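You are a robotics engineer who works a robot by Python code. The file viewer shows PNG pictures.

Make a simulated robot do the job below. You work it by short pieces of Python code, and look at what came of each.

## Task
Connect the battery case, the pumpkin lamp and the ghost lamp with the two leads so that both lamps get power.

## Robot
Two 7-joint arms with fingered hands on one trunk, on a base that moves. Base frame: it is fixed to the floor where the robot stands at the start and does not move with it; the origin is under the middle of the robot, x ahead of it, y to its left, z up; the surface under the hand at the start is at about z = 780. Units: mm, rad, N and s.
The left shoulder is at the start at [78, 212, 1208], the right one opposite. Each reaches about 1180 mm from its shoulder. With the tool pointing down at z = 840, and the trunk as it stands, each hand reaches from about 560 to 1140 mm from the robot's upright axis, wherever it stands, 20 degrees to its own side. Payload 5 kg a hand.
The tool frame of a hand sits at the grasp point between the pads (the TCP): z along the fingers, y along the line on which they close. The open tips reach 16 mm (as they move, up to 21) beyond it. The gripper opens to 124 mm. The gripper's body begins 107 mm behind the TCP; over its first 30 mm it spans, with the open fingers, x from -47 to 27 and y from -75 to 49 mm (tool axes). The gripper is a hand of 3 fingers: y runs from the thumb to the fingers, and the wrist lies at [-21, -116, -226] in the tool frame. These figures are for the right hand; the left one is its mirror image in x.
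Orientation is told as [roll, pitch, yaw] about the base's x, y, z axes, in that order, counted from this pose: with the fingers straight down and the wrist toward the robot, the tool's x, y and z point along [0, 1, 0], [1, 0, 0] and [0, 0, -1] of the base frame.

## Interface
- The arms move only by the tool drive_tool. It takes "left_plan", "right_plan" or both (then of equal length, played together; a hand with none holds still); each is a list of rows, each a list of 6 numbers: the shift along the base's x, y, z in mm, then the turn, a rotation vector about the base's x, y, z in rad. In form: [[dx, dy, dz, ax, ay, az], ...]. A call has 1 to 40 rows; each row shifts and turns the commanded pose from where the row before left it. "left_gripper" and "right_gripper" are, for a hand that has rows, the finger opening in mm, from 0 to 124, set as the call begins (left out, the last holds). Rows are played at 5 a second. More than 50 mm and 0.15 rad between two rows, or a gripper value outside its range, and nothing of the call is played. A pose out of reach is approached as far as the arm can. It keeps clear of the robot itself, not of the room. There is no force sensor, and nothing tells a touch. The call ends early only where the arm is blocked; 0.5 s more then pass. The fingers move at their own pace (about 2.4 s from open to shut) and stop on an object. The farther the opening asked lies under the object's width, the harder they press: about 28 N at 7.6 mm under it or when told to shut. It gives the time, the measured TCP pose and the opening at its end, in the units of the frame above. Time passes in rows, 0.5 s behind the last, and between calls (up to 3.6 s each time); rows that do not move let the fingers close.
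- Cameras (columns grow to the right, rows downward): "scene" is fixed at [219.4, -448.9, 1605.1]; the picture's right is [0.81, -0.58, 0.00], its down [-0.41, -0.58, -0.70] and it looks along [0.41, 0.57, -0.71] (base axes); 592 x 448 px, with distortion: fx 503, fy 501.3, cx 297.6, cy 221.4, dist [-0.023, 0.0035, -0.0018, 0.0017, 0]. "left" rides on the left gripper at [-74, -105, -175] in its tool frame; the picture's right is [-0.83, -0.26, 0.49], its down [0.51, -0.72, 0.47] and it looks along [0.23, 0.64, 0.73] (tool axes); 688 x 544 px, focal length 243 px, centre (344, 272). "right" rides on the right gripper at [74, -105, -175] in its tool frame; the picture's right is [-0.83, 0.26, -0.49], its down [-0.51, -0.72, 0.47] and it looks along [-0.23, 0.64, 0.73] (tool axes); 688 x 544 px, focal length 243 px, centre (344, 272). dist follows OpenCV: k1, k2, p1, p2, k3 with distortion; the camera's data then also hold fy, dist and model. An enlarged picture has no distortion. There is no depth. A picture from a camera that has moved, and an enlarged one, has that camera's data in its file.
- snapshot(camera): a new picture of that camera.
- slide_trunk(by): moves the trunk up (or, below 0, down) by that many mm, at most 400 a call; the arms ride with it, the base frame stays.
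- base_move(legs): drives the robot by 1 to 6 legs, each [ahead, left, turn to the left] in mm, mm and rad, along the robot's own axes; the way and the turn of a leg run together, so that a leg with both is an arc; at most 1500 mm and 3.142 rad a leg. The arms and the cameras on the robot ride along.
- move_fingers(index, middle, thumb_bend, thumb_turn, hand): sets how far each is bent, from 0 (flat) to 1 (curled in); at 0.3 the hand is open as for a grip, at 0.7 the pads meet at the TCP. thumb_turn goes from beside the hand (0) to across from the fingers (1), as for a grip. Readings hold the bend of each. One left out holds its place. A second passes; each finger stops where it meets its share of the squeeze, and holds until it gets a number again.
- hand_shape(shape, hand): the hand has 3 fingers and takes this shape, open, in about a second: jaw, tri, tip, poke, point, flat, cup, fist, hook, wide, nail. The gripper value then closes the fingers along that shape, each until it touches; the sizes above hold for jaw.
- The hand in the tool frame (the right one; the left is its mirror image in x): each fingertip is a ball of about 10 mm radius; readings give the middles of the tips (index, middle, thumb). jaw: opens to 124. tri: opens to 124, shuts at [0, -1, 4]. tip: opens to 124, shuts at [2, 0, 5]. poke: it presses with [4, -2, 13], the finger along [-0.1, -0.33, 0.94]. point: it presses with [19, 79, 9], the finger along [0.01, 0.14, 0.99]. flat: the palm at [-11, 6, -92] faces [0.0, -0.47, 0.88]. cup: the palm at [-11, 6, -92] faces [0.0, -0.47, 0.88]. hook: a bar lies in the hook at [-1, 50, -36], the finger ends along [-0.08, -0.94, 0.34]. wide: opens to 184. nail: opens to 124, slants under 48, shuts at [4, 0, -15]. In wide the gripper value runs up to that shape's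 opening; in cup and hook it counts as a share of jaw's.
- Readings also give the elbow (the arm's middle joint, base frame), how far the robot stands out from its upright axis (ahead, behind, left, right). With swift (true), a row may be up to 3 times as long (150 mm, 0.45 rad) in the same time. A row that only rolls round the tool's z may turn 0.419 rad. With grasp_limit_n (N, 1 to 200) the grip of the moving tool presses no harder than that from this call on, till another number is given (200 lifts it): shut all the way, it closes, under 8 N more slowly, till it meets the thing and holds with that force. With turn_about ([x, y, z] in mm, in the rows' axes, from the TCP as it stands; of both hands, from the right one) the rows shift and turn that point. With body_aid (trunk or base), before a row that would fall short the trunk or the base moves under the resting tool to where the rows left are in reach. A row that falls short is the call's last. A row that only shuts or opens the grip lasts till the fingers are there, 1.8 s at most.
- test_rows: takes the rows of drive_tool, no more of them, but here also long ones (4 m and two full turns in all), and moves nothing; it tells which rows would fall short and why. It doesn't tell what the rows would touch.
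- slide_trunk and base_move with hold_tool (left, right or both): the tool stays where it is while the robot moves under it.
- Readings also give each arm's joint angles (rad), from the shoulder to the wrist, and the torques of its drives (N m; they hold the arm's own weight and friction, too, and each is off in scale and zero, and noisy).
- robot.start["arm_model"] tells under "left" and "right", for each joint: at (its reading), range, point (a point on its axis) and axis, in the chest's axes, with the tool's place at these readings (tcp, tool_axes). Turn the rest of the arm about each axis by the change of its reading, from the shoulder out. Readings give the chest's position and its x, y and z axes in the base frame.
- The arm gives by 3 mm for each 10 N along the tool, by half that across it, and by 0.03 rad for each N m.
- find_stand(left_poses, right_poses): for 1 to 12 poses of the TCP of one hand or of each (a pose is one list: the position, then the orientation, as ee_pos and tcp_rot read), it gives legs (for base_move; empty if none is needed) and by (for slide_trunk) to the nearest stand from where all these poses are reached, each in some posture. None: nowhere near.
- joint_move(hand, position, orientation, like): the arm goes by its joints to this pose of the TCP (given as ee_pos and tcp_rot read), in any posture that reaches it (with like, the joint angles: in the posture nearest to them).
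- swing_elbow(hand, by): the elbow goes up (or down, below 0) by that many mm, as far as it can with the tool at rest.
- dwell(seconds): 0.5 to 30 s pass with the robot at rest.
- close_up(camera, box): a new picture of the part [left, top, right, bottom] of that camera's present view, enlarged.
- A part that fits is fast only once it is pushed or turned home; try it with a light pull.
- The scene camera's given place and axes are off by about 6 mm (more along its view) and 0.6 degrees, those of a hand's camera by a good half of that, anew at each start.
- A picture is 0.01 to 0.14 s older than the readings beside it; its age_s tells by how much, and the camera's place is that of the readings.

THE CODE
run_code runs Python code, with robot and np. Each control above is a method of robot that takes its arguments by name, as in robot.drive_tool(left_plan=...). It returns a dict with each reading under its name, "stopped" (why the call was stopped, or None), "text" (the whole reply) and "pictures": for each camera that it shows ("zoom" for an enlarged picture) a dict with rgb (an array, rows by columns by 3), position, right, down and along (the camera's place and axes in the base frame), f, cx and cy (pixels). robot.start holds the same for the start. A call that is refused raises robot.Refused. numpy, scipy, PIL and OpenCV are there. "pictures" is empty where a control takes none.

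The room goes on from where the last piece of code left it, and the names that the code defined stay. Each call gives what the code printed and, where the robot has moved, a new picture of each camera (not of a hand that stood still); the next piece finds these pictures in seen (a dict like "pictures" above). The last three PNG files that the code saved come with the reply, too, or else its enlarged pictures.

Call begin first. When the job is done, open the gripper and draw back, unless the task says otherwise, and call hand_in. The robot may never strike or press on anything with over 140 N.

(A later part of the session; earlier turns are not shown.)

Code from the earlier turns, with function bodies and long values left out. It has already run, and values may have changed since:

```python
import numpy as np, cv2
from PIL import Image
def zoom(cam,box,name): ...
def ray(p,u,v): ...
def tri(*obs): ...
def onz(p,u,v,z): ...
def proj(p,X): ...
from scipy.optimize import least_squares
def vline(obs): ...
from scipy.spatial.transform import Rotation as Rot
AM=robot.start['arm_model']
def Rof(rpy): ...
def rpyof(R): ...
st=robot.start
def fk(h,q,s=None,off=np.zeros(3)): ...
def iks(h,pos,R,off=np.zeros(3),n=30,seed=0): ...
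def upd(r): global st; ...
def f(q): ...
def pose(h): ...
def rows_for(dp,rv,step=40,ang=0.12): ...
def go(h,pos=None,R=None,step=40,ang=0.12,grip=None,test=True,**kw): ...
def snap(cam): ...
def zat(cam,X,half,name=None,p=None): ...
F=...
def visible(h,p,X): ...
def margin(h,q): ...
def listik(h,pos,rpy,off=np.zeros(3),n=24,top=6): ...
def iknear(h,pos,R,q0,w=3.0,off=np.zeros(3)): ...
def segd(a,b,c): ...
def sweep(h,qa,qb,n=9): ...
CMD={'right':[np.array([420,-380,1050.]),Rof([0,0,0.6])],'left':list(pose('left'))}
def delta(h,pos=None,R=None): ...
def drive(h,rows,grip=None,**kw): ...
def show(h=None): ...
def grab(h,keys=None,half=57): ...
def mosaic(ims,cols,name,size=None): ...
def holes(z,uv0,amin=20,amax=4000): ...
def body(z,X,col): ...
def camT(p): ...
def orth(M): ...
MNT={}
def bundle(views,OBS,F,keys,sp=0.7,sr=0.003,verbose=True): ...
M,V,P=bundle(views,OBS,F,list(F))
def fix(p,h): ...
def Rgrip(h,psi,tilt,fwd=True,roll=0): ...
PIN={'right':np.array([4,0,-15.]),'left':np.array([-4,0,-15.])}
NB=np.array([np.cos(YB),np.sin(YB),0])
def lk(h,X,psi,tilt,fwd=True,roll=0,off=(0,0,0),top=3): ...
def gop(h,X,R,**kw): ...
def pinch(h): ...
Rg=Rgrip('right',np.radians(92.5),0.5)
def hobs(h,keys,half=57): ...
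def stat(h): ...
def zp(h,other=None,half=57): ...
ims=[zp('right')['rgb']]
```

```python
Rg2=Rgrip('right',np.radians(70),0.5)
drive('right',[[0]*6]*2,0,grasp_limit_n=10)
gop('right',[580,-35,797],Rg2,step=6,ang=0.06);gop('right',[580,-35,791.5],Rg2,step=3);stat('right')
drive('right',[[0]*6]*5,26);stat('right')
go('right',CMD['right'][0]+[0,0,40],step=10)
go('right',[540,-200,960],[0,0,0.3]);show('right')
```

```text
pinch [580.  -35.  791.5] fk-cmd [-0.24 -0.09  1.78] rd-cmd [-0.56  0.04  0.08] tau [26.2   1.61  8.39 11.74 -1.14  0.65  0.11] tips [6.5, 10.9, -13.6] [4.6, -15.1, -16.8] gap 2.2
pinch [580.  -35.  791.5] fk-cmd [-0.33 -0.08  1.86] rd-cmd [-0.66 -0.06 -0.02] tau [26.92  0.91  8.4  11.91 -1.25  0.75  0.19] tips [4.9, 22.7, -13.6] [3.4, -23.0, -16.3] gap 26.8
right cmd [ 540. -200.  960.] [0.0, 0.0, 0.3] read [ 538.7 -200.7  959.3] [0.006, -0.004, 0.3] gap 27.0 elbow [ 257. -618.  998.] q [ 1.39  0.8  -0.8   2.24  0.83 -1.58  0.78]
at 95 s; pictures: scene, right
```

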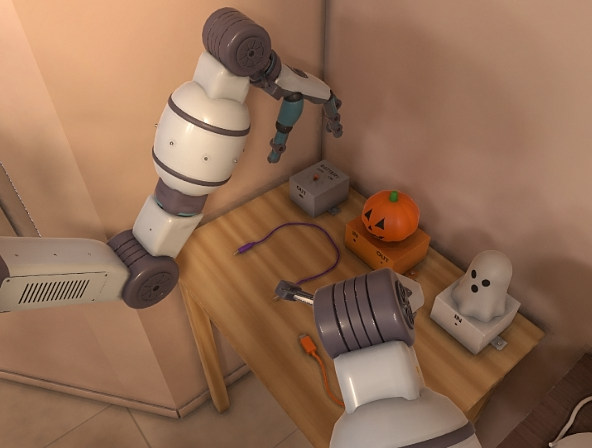

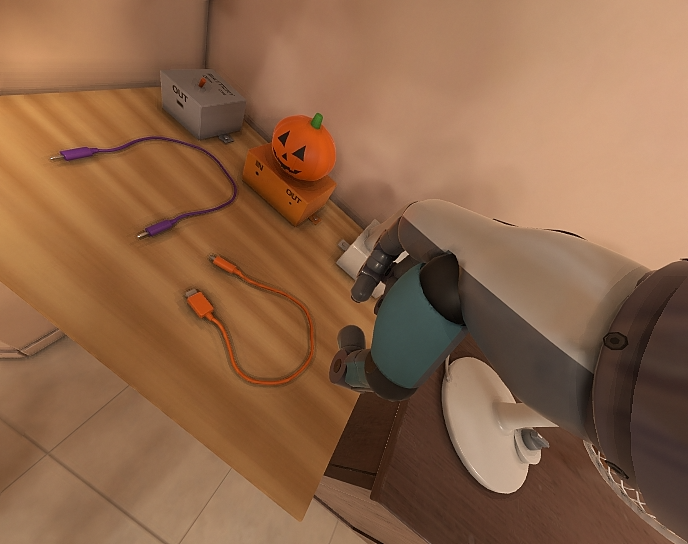

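```python
def simpath(h,poses,q=None,n=4):
    q=np.array(st[h+'_joint angles']) if q is None else q;p0,R0_=CMD[h]
    for p1,R1_ in poses:
        if np.shape(R1_)==(3,):R1_=Rof(R1_)
        rv=Rot.from_matrix(R1_@R0_.T).as_rotvec()
        for s in np.linspace(0,1,n+1)[1:]:
            q,e=iknear(h,p0+(np.array(p1)-p0)*s,Rot.from_rotvec(rv*s).as_matrix()@R0_,q)
        P_=fk(h,q)[2];print(np.round(p1),q,'e %.1f m %.2f'%(e,margin(h,q)),'elbow',P_[3].round(),'wrist',P_[5].round())
        p0,R0_=np.array(p1,float),R1_
    return q
def testpath(h,poses):
    p0,R0_=CMD[h];rows=[]
    for p1,R1_ in poses:
        if np.shape(R1_)==(3,):R1_=Rof(R1_)
        rows.append([float(x) for x in np.r_[np.array(p1)-p0,Rot.from_matrix(R1_@R0_.T).as_rotvec()]]);p0,R0_=np.array(p1,float),R1_
    print(robot.test_rows(**{h+'_plan':rows})['text'].split('\n')[0])
def PP(h,X,psi,tilt=0.5,roll=0):
    R=Rgrip(h,np.radians(psi),tilt,True,roll);return (np.array(X,float)-R@PIN[h],R)
lp=[([500,220,1260],[0,-0.6,0])];simpath('left',lp);testpath('left',lp)
path=[PP('right',[560,0,900],130),PP('right',[548,214,850],180),PP('right',[548,214,790],180),PP('right',[548,214,880],180),PP('right',[600,130,900],140),PP('right',[630,30,900],95),PP('right',[640,-100,880],45,roll=0.2),PP('right',[680,-203,820],2.5,roll=0.45),PP('right',[730,-201,820],2.5,roll=0.45)]
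simpath('right',path);testpath('right',path)
```

```text
[ 500  220 1260] [ 1.36  0.51  0.12  2.47  0.57 -2.01  0.36] e 0.0 m 0.00 elbow [302. 367. 957.] wrist [ 277.  241. 1381.]
every row is in reach
[558.   3. 885.] [ 1.29  0.48 -0.81  1.86  1.16 -1.23  0.44] e 0.0 m 0.66 elbow [ 291. -490.  911.] wrist [ 550. -169. 1073.]
[544. 214. 835.] [ 1.51 -0.07 -0.97  1.09  1.5  -1.48 -0.47] e 0.0 m 0.33 elbow [ 377. -228.  964.] wrist [ 671.   98. 1023.]
[544. 214. 775.] [ 1.46 -0.08 -1.    1.01  1.48 -1.43 -0.55] e 0.0 m 0.32 elbow [ 365. -222.  946.] wrist [671.  98. 963.]
[544. 214. 865.] [ 1.53 -0.07 -0.96  1.12  1.51 -1.5  -0.43] e 0.0 m 0.33 elbow [ 384. -230.  974.] wrist [ 671.   98. 1053.]
[597. 132. 885.] [ 1.4   0.19 -0.87  1.54  1.18 -1.26  0.25] e 0.0 m 0.60 elbow [ 351. -357.  924.] wrist [ 620.  -38. 1073.]
[630.  34. 885.] [ 1.21  0.31 -0.76  1.87  0.55 -1.35  1.03] e 0.0 m 0.64 elbow [ 286. -416.  869.] wrist [ 525. -103. 1073.]
[640. -95. 865.] [ 1.08  0.28 -0.61  1.97  0.15 -1.79  1.66] e 0.0 m 0.22 elbow [ 244. -403.  830.] wrist [ 497. -131. 1072.]
[ 683. -196.  806.] [ 1.    0.17 -0.4   1.81 -0.03 -1.89  2.12] e 0.0 m 0.11 elbow [ 218. -358.  802.] wrist [ 556. -179. 1026.]
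[ 733. -194.  806.] [ 1.08  0.14 -0.39  1.67 -0.02 -1.83  2.11] e 0.0 m 0.18 elbow [ 250. -347.  823.] wrist [ 606. -177. 1026.]
every row is in reach
at 95 s; pictures: scene
```

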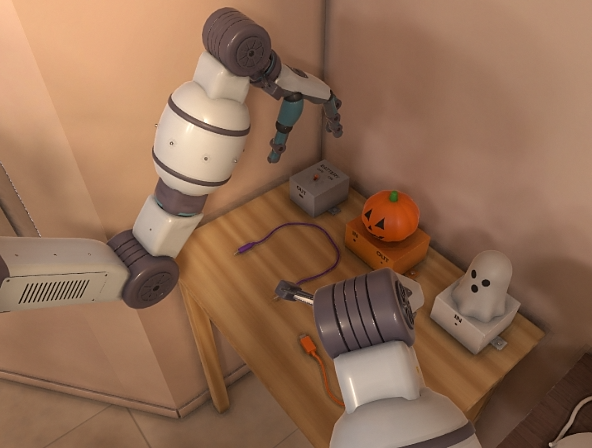

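```python
def jrows(h,qt,n=None):
    q0=np.array(st[h+'_joint angles']);n=n or int(np.ceil(np.abs(qt-q0).max()/0.06));rows=[];p0,R0_,_=fk(h,q0)
    for s in np.linspace(0,1,n+1)[1:]:
        p1,R1_,_=fk(h,q0+(qt-q0)*s);rows.append([float(x) for x in np.r_[p1-p0,Rot.from_matrix(R1_@R0_.T).as_rotvec()]]);p0,R0_=p1,R1_
    return rows
qL=np.array([1.2,0.15,0.014,2.35,0.16,-1.6,0.03]);sweep('left',st['left_joint angles'],qL,5)
rows=jrows('left',qL,12);print(np.abs(np.array(rows)).max(0));print(robot.test_rows(left_plan=rows)['text'])
```

```text
0.00 tcp [ 683.  173. 1034.] wrist [ 567.  195. 1260.] elbow [322. 202. 891.] fan 630 [-0.  0.  0.]
0.25 tcp [ 680.  166. 1076.] wrist [ 523.  187. 1275.] elbow [315. 203. 884.] fan 621 [ 0.01 -0.19 -0.02]
0.50 tcp [ 669.  158. 1121.] wrist [ 477.  180. 1286.] elbow [309. 203. 877.] fan 614 [ 0.03 -0.39 -0.04]
0.75 tcp [ 649.  148. 1168.] wrist [ 429.  173. 1293.] elbow [302. 203. 870.] fan 609 [ 0.05 -0.58 -0.07]
1.00 tcp [ 619.  138. 1217.] wrist [ 379.  166. 1297.] elbow [295. 204. 863.] fan 608 [ 0.08 -0.78 -0.11]
[11.09  3.59 16.06  0.    0.07  0.01]
every row is in reach
left fingertips at the last pose, as now bent (base frame): [[672.0, 125.0, 1263.0], [675.0, 150.0, 1265.0], [570.0, 144.0, 1165.0]]
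at 95 s; pictures: scene
```

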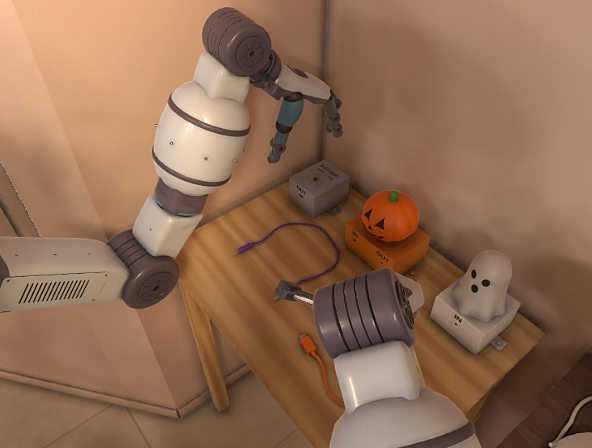

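```python
qL=np.array([1.2,0.2,0.014,2.35,0.16,-1.35,0.03])
rows=jrows('left',qL,14)
upd(robot.hand_shape(shape='nail',hand='left'))
r=drive('left',rows,30);show('left');print(st['left_fingertips'])
if not r['stopped']:
    for p_,R_ in [PP('right',[560,0,900],130),PP('right',[548.6,213.8,860],180),PP('right',[548.6,213.8,806],180)]:
        r=go('right',p_,R_,grip=24)
        if r['stopped']:break
    show('right');stat('right')
    zr=zp('right');Image.fromarray(zr['rgb']).save('a.png')
    t,R=CMD['right'];print([proj(zr,t+R@np.array(ft)) for ft in st['right_fingertips']],proj(zr,F['P1']))
```

```text
left cmd [ 631.83  150.98 1282.31] [0.188, -1.025, -0.183] read [ 631.2  151.  1278.9] [0.185, -1.019, -0.18] gap 30.4 elbow [289. 254. 873.] q [ 1.2   0.26 -0.02  2.35  0.16 -1.34  0.1 ]
[[-4.4, 25.6, -15.2], [12.9, -4.3, -57.0], [-2.6, -25.3, -17.8]]
right cmd [544.92 213.8  790.92] [0.5, -0.0, 1.571] read [544.1 213.1 791.5] [0.496, 0.003, 1.567] gap 24.5 elbow [ 388. -245.  983.] q [ 1.56 -0.03 -1.17  1.04  1.66 -1.34 -0.53]
pinch [548.6 213.8 806. ] fk-cmd [ 0.1  -0.43  1.15] rd-cmd [-0.82 -0.7   0.58] tau [41.3  -9.11  9.84  9.17  0.99  0.16  0.15] tips [4.9, 22.4, -15.3] [2.0, -22.1, -15.6] gap 24.5
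[array([378.9 , 145.73]), array([645.3 , 254.12]), array([325.92, 422.53])] [340.16 343.13]
at 105 s; pictures: scene, right, left, a.png
```

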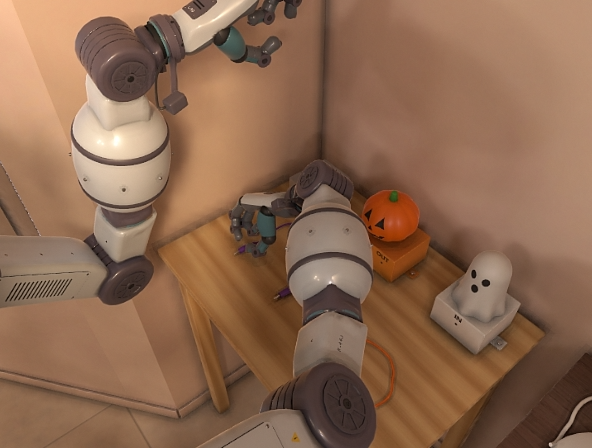

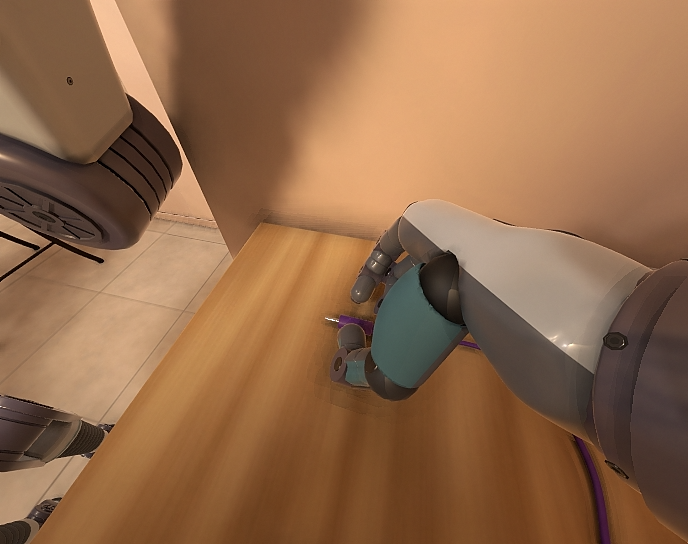

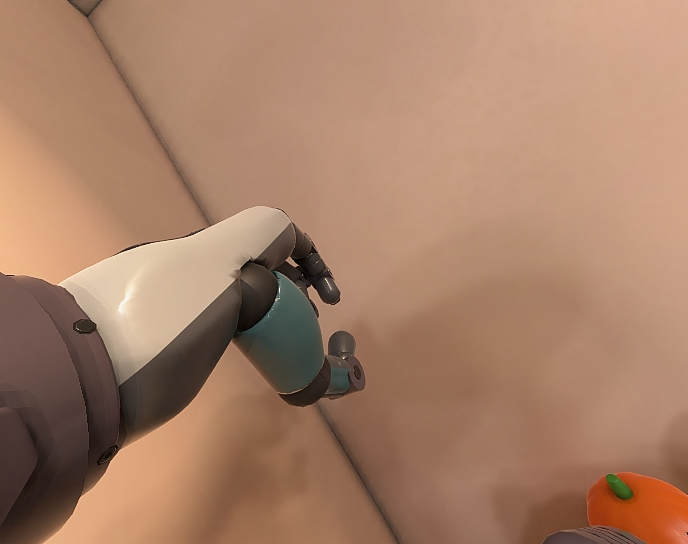

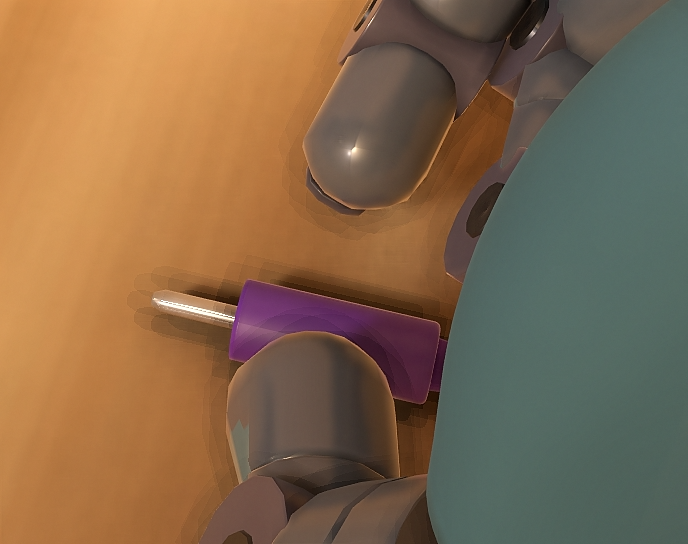

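```python
a=onz(zr,153,299,786.3);b=onz(zr,238,320,786.3);c=onz(zr,433,363,786.3);print(a,b,c,np.degrees(np.arctan2(*(a-c)[[1,0]])))
def touchdown(h,X,R,z0=795,zmin=786,thr=1.0):
    gop(h,[X[0],X[1],z0+3],R,step=6);gop(h,[X[0],X[1],z0],R,step=3);t0=np.array(st[h+'_joint torques']);z=z0
    while z>zmin:
        z-=1.5;gop(h,[X[0],X[1],z],R,test=False);F_=force(h,t0);print('z',z,'F',F_)
        if F_[2]>thr*2:break
def jac(h):
    q=np.array(st[h+'_joint angles']);t,R,_=fk(h,q);X=t+R@PIN[h];J=[]
    for i in range(7):
        d=np.zeros(7);d[i]=1e-4;t1,R1_,_=fk(h,q+d);J.append((t1+R1_@PIN[h]-X)/1e-4/1000)
    return np.array(J)
def force(h,t0):
    W=1/np.array([.45,.45,.25,.3,.08,.06,.04]);J=jac(h);dt=np.array(st[h+'_joint torques'])-t0
    return -np.linalg.lstsq(J*W[:,None],dt*W,rcond=None)[0]
psi1=np.degrees(np.arctan2(*(a-c)[[1,0]]))%360
Rg=Rgrip('right',np.radians(psi1),0.5)
touchdown('right',[549.5,213.3],Rg,zmin=787)
stat('right')
```

```text
[519.39 213.28 786.3 ] [532.85 213.4  786.3 ] [562.68 214.48 786.3 ] -178.42162001825318
z 793.5 F [-0.12  0.14  0.07]
z 792.0 F [-0.19  1.22 -0.7 ]
z 790.5 F [-0.31  0.3   1.14]
z 789.0 F [-0.06 -0.51  3.66]
pinch [549.5 213.3 789. ] fk-cmd [ 0.68 -0.89  1.5 ] rd-cmd [-0.32  0.9   1.28] tau [40.43 -8.87  8.66  6.62  0.61  0.12  0.04] tips [4.9, 22.4, -15.3] [4.3, -23.0, -17.9] gap 24.6
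at 108 s; pictures: scene, right
```

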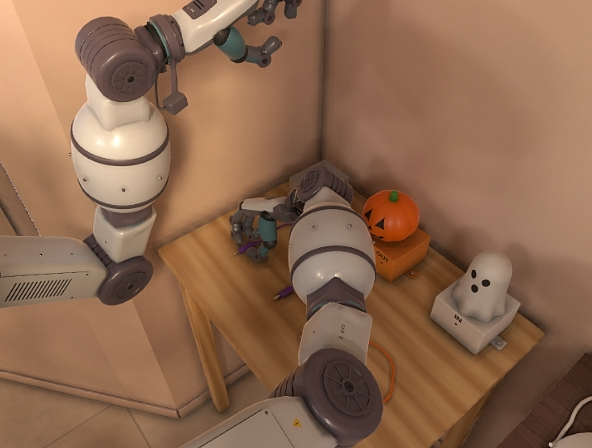

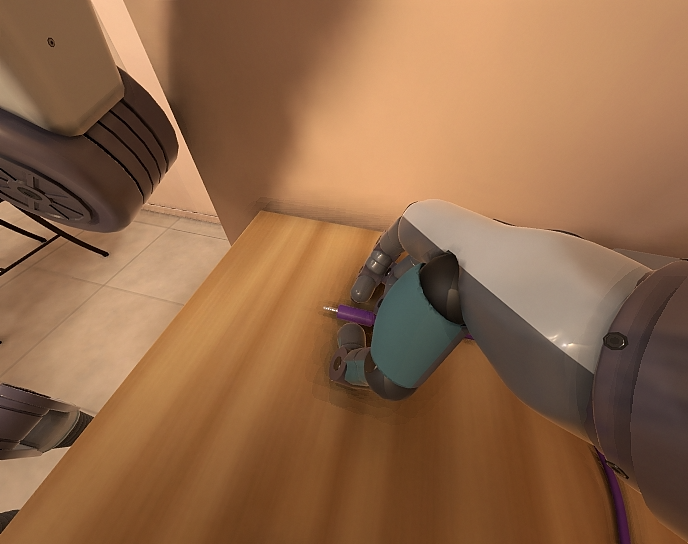

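```python
ims=[zp('right')['rgb']]
drive('right',[[0]*6]*7,0,grasp_limit_n=6);stat('right');ims.append(zp('right')['rgb'])
drive('right',[[0,0,3,0,0,0]]*2);drive('right',[[0]*6]*4,0,grasp_limit_n=15);stat('right');ims.append(zp('right')['rgb'])
drive('right',[[0,0,8,0,0,0]]*3);stat('right');ims.append(zp('right')['rgb'])
mosaic(ims,2,'a.png')
```

```text
pinch [549.5 213.3 789. ] fk-cmd [ 0.74 -0.8   1.4 ] rd-cmd [0.68 0.7  0.38] tau [40.   -8.43  9.05  7.03  0.66  0.02  0.12] tips [6.4, 8.9, -13.7] [2.8, -17.1, -17.1] gap 4.5
pinch [549.5 213.3 795. ] fk-cmd [ 0.8  -0.77 -0.36] rd-cmd [ 0.28  0.6  -0.42] tau [42.33 -9.29 10.41  7.54  1.14  0.04  0.15] tips [5.8, 9.8, -13.3] [2.3, -15.8, -16.4] gap 3.5
pinch [549.5 213.3 819. ] fk-cmd [0.15 0.5  1.69] rd-cmd [-0.52  1.5   0.88] tau [42.02 -8.03 11.07  7.54  1.13 -0.04  0.22] tips [5.8, 9.8, -13.3] [2.3, -15.8, -16.4] gap 3.5
at 113 s; pictures: scene, right, a.png
```

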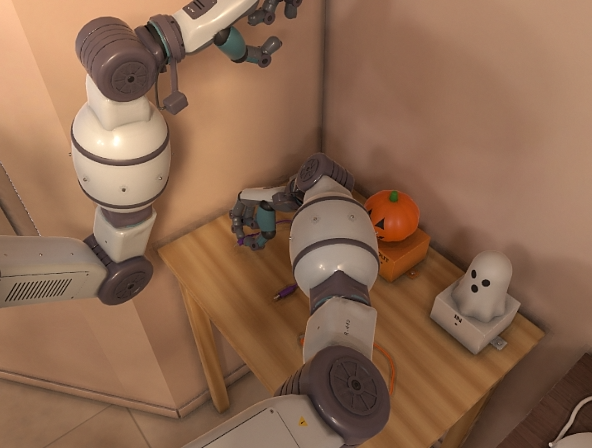

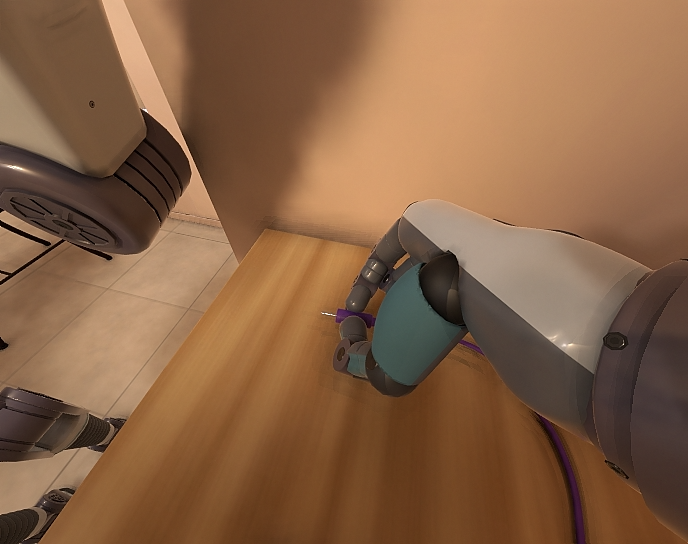

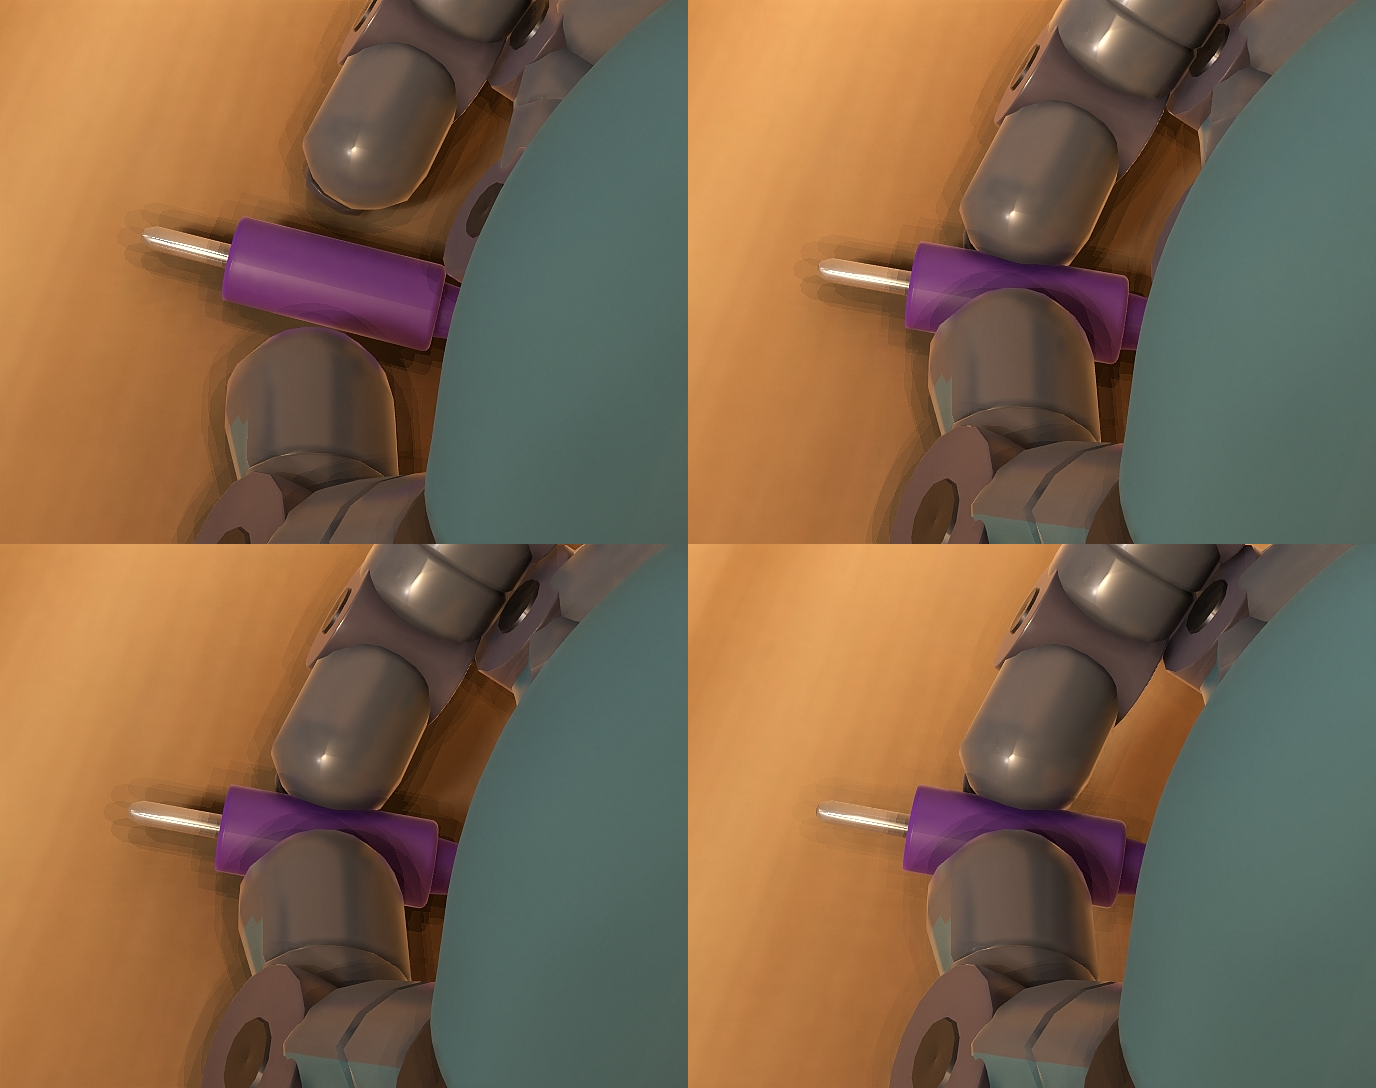

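```python
ims=[]
for p_,R_ in [PP('right',[555,200,880],175),PP('right',[600,130,900],140),PP('right',[635,30,900],95)]:
    r=go('right',p_,R_,step=20,ang=0.08)
    ims+=[r['pictures']['scene']['rgb'],r['pictures']['right']['rgb']]
    if r['stopped']:break
stat('right');mosaic(ims[:4],2,'a.png')
```

```text
Traceback (most recent call last):
  File "code39", line 5, in <module>
    ims+=[r['pictures']['scene']['rgb'],r['pictures']['right']['rgb']]
          ~~~~~~~~~~~~~^^^^^^^^^
KeyError: 'scene'
at 114 s; pictures: scene, right
```

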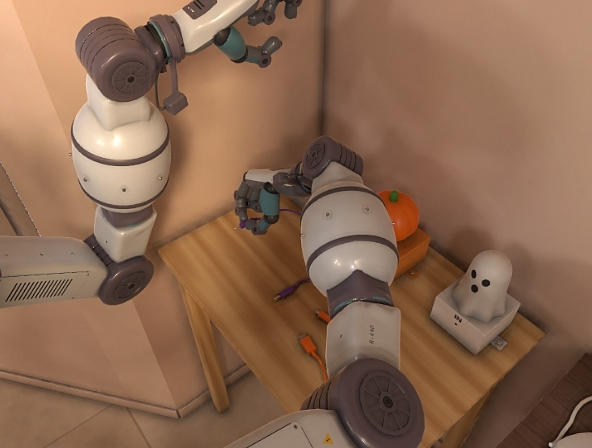

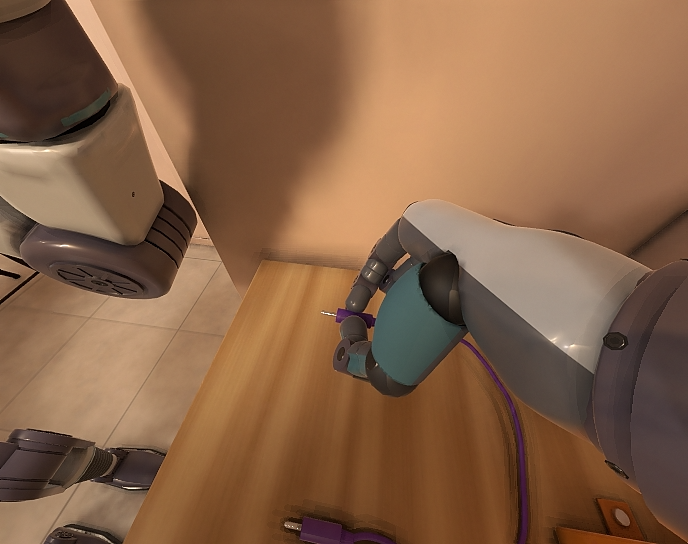

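```python
ims=[]
for p_,R_ in [PP('right',[600,130,900],140),PP('right',[635,30,900],95)]:
    r=go('right',p_,R_,step=20,ang=0.08)
    ims+=[snap('scene')['rgb'],snap('right')['rgb']]
    if r['stopped']:break
stat('right');mosaic(ims[:2],2,'a.png')
```

```text
pinch [635.  30. 900.] fk-cmd [-0.66 -0.11  0.71] rd-cmd [-1.18  0.53  0.58] tau [37.02  0.35 14.48  6.09 -1.08  0.84  0.15] tips [5.8, 9.8, -13.3] [4.2, -16.9, -16.4] gap 3.4
at 120 s; pictures: scene, right, a.png
```

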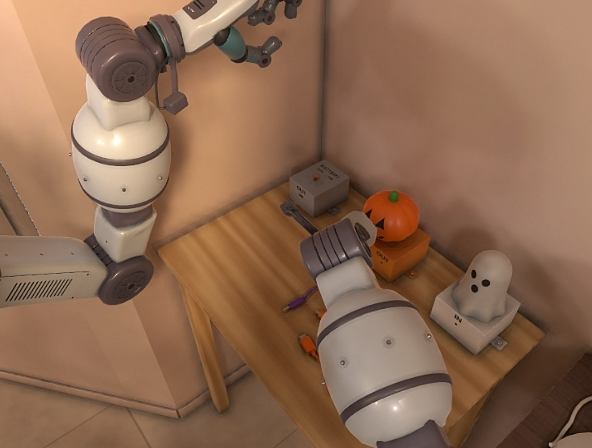

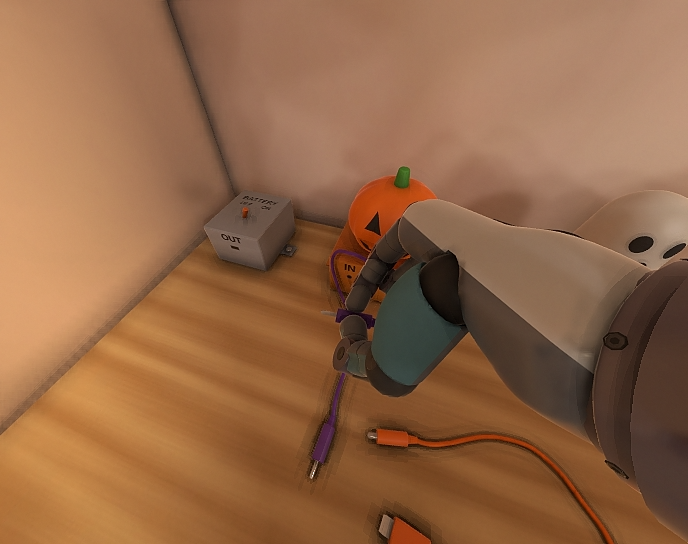

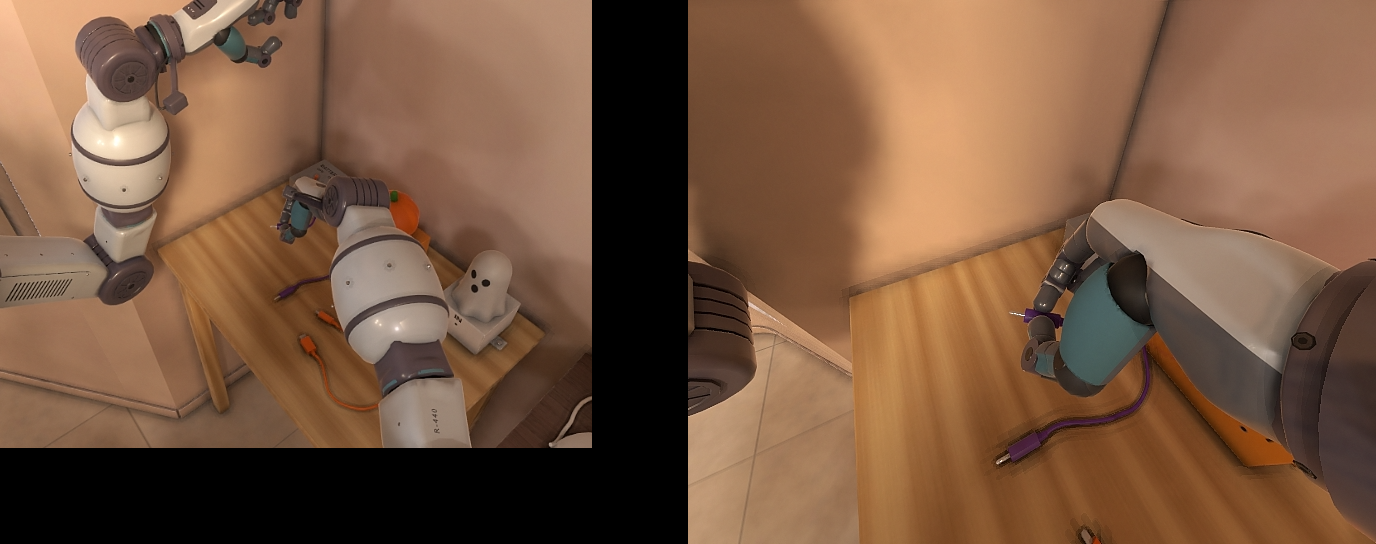

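```python
p_,R_=PP('right',[635,-80,885],50,roll=0.15)
r=go('right',p_,R_,step=15,ang=0.07)
qL=np.array([1.2,0.2,0.014,1.9,0.16,-1.8,0.03]);sweep('left',st['left_joint angles'],qL,3)
r=drive('left',jrows('left',qL,14));show()
```

```text
0.00 tcp [ 631.  151. 1278.] wrist [ 379.  175. 1298.] elbow [289. 254. 871.] fan 633 [ 0.18 -1.02 -0.18]
0.50 tcp [ 693.  185. 1144.] wrist [ 472.  194. 1270.] elbow [291. 241. 868.] fan 642 [ 0.08 -0.58 -0.03]
1.00 tcp [ 703.  202. 1013.] wrist [ 557.  212. 1221.] elbow [293. 227. 866.] fan 660 [ 0.04 -0.14  0.02]
left cmd [ 703.41  202.41 1017.04] [0.04, -0.144, 0.016] read [ 702.9  203.5 1012.1] [0.036, -0.142, 0.018] gap 30.4 elbow [285. 262. 873.] q [ 1.2   0.28 -0.05  1.9   0.24 -1.78  0.12]
right cmd [635.64 -75.73 870.09] [0.5, 0.15, -0.698] read [634.6 -75.  870.3] [0.498, 0.148, -0.697] gap 4.1 elbow [ 328. -518.  984.] q [ 1.5   0.56 -1.17  1.99  0.49 -1.6   2.08]
at 131 s; pictures: scene, right, left
```

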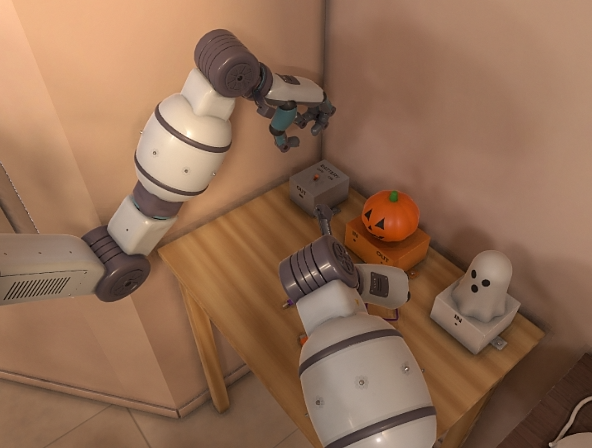

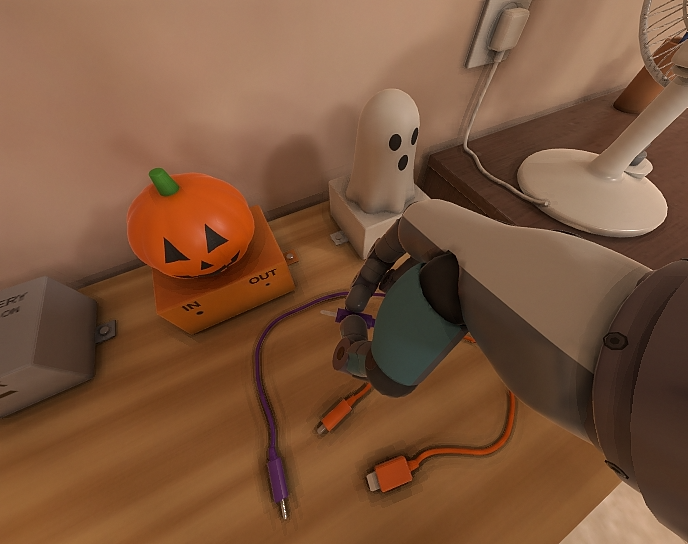

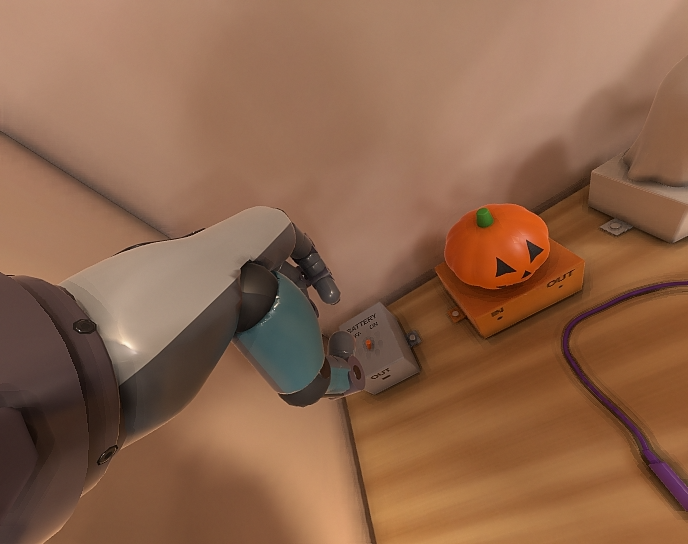

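```python
MNT['left']=[np.array([-74,-105,-175.])+[-1,-1.5,0],M['left'][1]]
def campose(h,q):
    t,R,P_=fk(h,q);return t+R@MNT[h][0],R@MNT[h][1],t,R,P_
def handpts(h,t,R):
    s=1 if h=='right' else -1
    L=[[0,0,-5],[30*s,50,-40],[-37*s,50,-50],[0,-55,-40],[27*s,49,-107],[-47*s,49,-107],[27*s,-75,-107],[-47*s,-75,-107],[74*s,-105,-175]]
    return np.array([t+R@np.array(l,float) for l in L])
def plan_cam(h,cpos,target,q0,zmin=880,ymax=270,wq=40,extra=None):
    lo,hi=np.array(AM[h]['range']).T;lo=lo+0.25;hi=hi-0.25;q0=np.array(q0)
    def f(q):
        c,Rc,t,R,P_=campose(h,q);d=Rc.T@(np.array(target)-c);d/=np.linalg.norm(d)
        want=np.array([0.55 if h=='left' else -0.55,-0.2,1]);want/=np.linalg.norm(want)
        ang=np.arccos(np.clip(d@want,-1,1));H=handpts(h,t,R)
        res=[c-cpos,[1500*max(0,ang-0.3)],5*np.maximum(0,zmin-H[:,2]),5*np.maximum(0,H[:,1]-310),5*np.maximum(0,H[:,0]-700),5*np.maximum(0,P_[3:,1]-ymax),wq*(q-q0)]
        if extra:res.append(extra(t,R,P_))
        return np.concatenate(res)
    r=least_squares(f,np.clip(q0,lo+.01,hi-.01),bounds=(lo,hi));c,Rc,t,R,P_=campose(h,r.x);d=Rc.T@(np.array(target)-c)
    print('q',r.x,'cam',c.round(),'px',(344+243*d[0]/d[2]).round(),(272+243*d[1]/d[2]).round(),'tcp',t.round(),rpyof(R),'elbow',P_[3].round(),'wrist',P_[5].round());return r.x
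qL=plan_cam('left',np.array([560,150,950]),F['gin'],st['left_joint angles'])
sweep('left',st['left_joint angles'],qL,4)
```

```text
q [ 0.75  0.17  0.14  2.    0.54 -1.13 -0.11] cam [487. 143. 985.] px 599.0 202.0 tcp [674. 158. 874.] [-0.21 -0.51 -0.12] elbow [112. 219. 757.] wrist [ 476.  249. 1007.]
0.00 tcp [ 702.  202. 1012.] wrist [ 556.  213. 1219.] elbow [286. 264. 872.] fan 660 [ 0.04 -0.14  0.02]
0.33 tcp [703. 178. 956.] wrist [ 539.  224. 1145.] elbow [235. 249. 825.] fan 644 [-0.04 -0.25 -0.09]
0.67 tcp [693. 162. 911.] wrist [ 513.  236. 1074.] elbow [176. 234. 786.] fan 637 [-0.12 -0.38 -0.14]
1.00 tcp [674. 158. 874.] wrist [ 476.  249. 1007.] elbow [112. 219. 757.] fan 643 [-0.21 -0.51 -0.12]
at 131 s; pictures: none, as the robot has not moved
```

```python
rows=jrows('left',qL,12);print(robot.test_rows(left_plan=rows)['text'])
r=drive('left',rows);show('left')
z=zoom('left',[428,150,688,480],'a.png')
```

```text
every row is in reach
left fingertips at the last pose, as now bent (base frame): [[688.0, 156.0, 902.0], [648.0, 186.0, 920.0], [643.0, 162.0, 878.0]]
left cmd [675.15 158.05 879.74] [-0.206, -0.513, -0.114] read [673.  159.1 875. ] [-0.203, -0.512, -0.116] gap 30.4 elbow [107. 250. 762.] q [ 0.74  0.24  0.09  2.    0.55 -1.09 -0.05]
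at 134 s; pictures: scene, left, a.png
```

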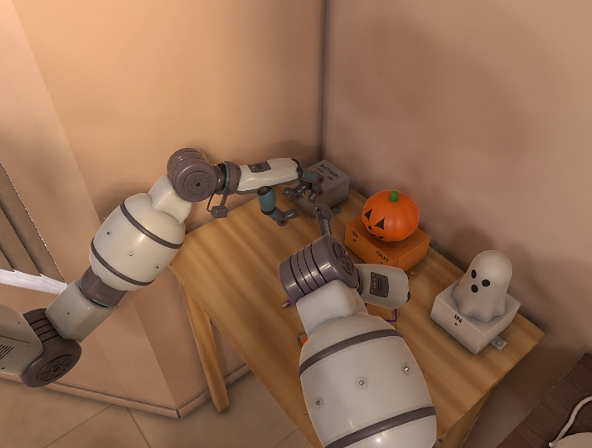

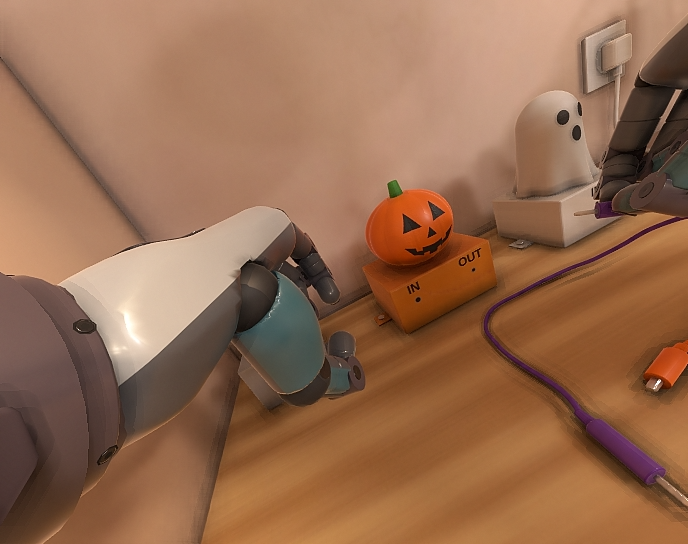

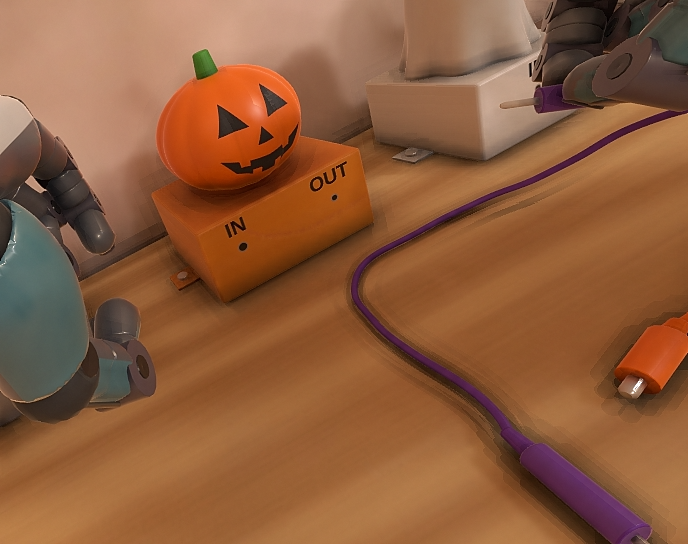

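```python
CMD['left']=[np.array(fk('left',st['left_joint angles'])[0]),CMD['left'][1]]
ims=[]
for p_,R_ in [PP('right',[640,-160,875],30,roll=0.25),PP('right',[665,-204,850],2.5,roll=0.4)]:
    r=go('right',p_,R_,step=12,ang=0.06)
    ims+=[snap('left')['rgb'],snap('right')['rgb']]
    if r['stopped']:break
show('right');stat('right');mosaic(ims[:2],2,'a.png');Image.fromarray(ims[2]).save('b.png');Image.fromarray(zp('right')['rgb']).save('c.png')
```

```text
right cmd [ 668.42 -197.97  836.11] [0.5, 0.4, -1.527] read [ 667.8 -198.2  836.6] [0.503, 0.394, -1.527] gap 3.5 elbow [ 297. -520.  946.] q [ 1.36  0.57 -0.97  1.88  0.5  -1.86  2.67]
pinch [ 665. -204.  850.] fk-cmd [-0.91 -0.4  -0.33] rd-cmd [-0.62 -0.23  0.49] tau [34.37  3.63 11.17  7.36 -1.26 -0.24  0.09] tips [6.0, 9.1, -13.7] [4.2, -16.9, -16.4] gap 3.5
at 138 s; pictures: scene, right, a.png, b.png, c.png
```

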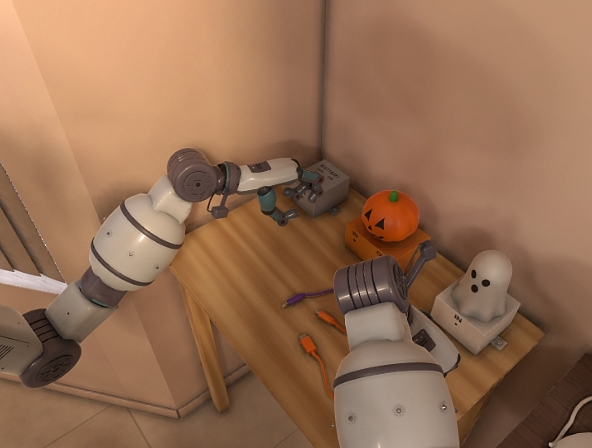

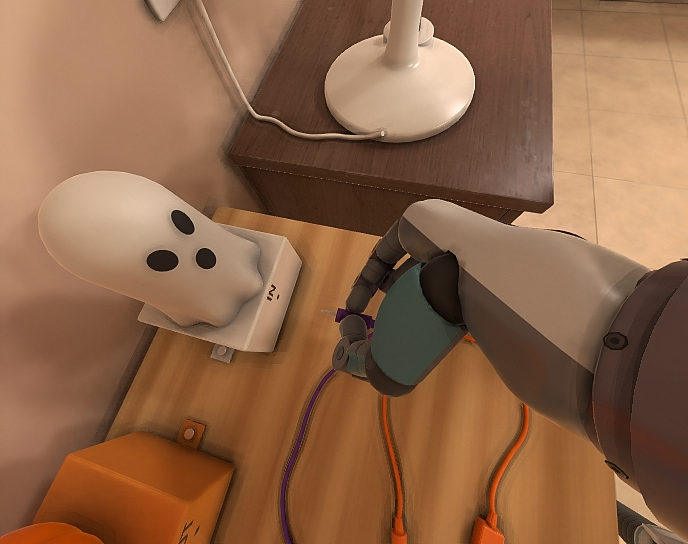

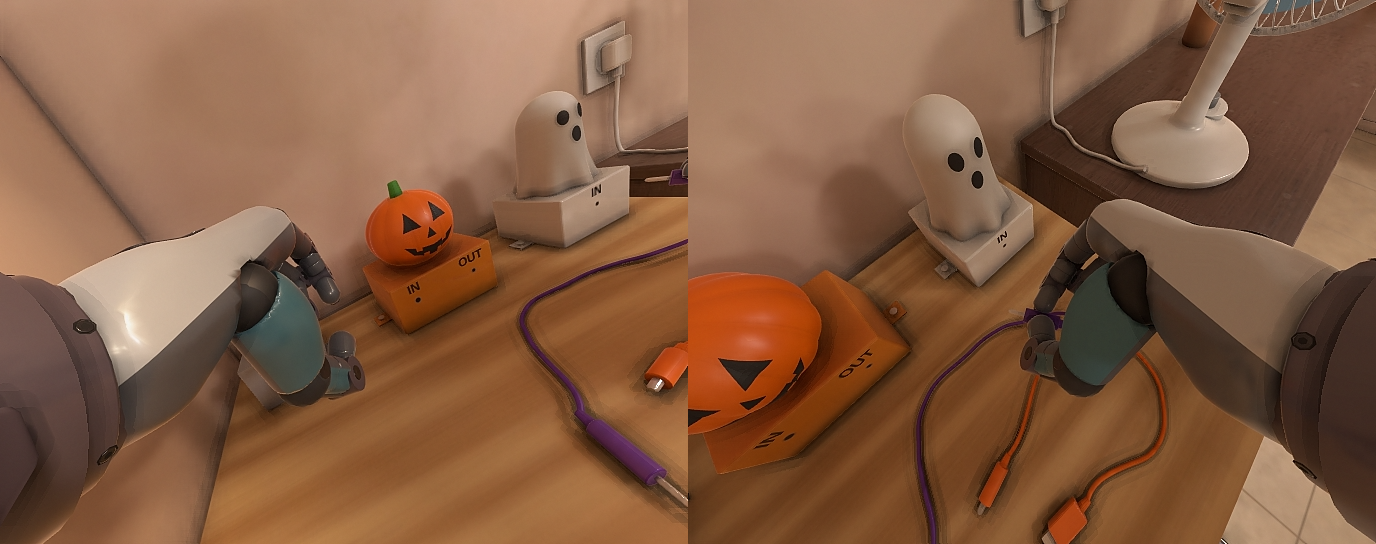

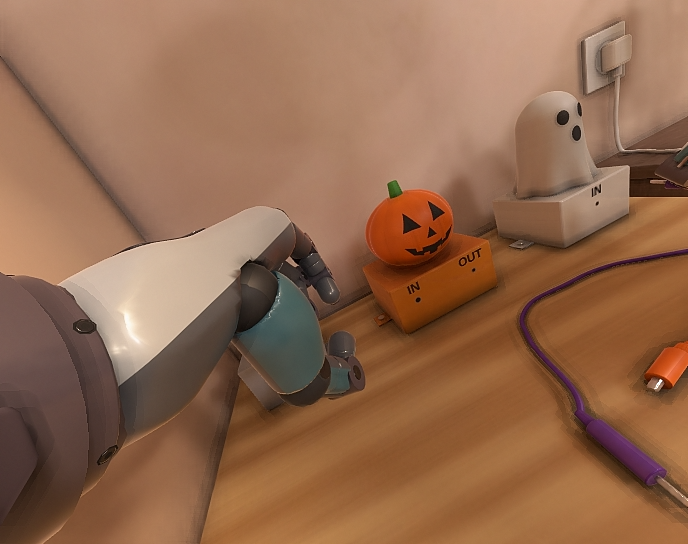

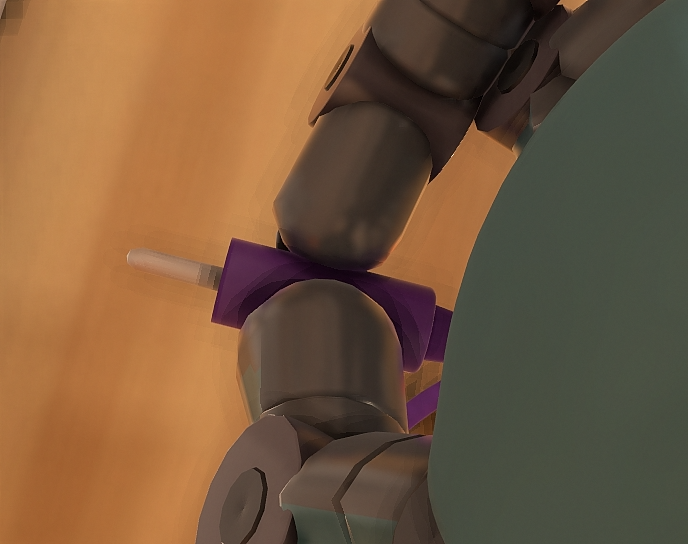

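```python
p_,R_=PP('right',F['gin']-44*NB+[0,0,2],2.5,roll=0.4)
go('right',p_,R_,step=8)
go('left',CMD['left'][0]+[-10,-40,0],Rot.from_rotvec([0,0,-0.2]).as_matrix()@CMD['left'][1],step=15,ang=0.05);show()
def zboth(h,o,X,hh=57,ho=57):
    a=fix(zat(h,X,hh,p=fix(snap(h),h)),h)
    b=fix(zat(o,X,ho,p=fix(snap(o),o)),o) if o!='scene' else zat(o,X,ho)
    return a,b
zr,zl=zboth('right','left',F['gin']-20*NB)
Image.fromarray(zr['rgb']).save('a.png');Image.fromarray(zl['rgb']).save('b.png')
print(proj(zr,F['gin']),proj(zl,F['gin']))
```

```text
left cmd [663.37 117.95 875.02] [-0.206, -0.513, -0.314] read [663.  119.2 874.9] [-0.206, -0.511, -0.317] gap 30.4 elbow [113. 272. 770.] q [ 0.76  0.29  0.04  1.97  0.75 -1.1  -0.16]
right cmd [ 704.08 -196.7   808.06] [0.5, 0.4, -1.527] read [ 702.8 -196.1  808. ] [0.505, 0.402, -1.524] gap 3.4 elbow [ 302. -512.  943.] q [ 1.36  0.54 -0.99  1.76  0.48 -1.77  2.64]
[215.1  242.76] [267.78 275.78]
at 141 s; pictures: scene, right, left, a.png, b.png
```

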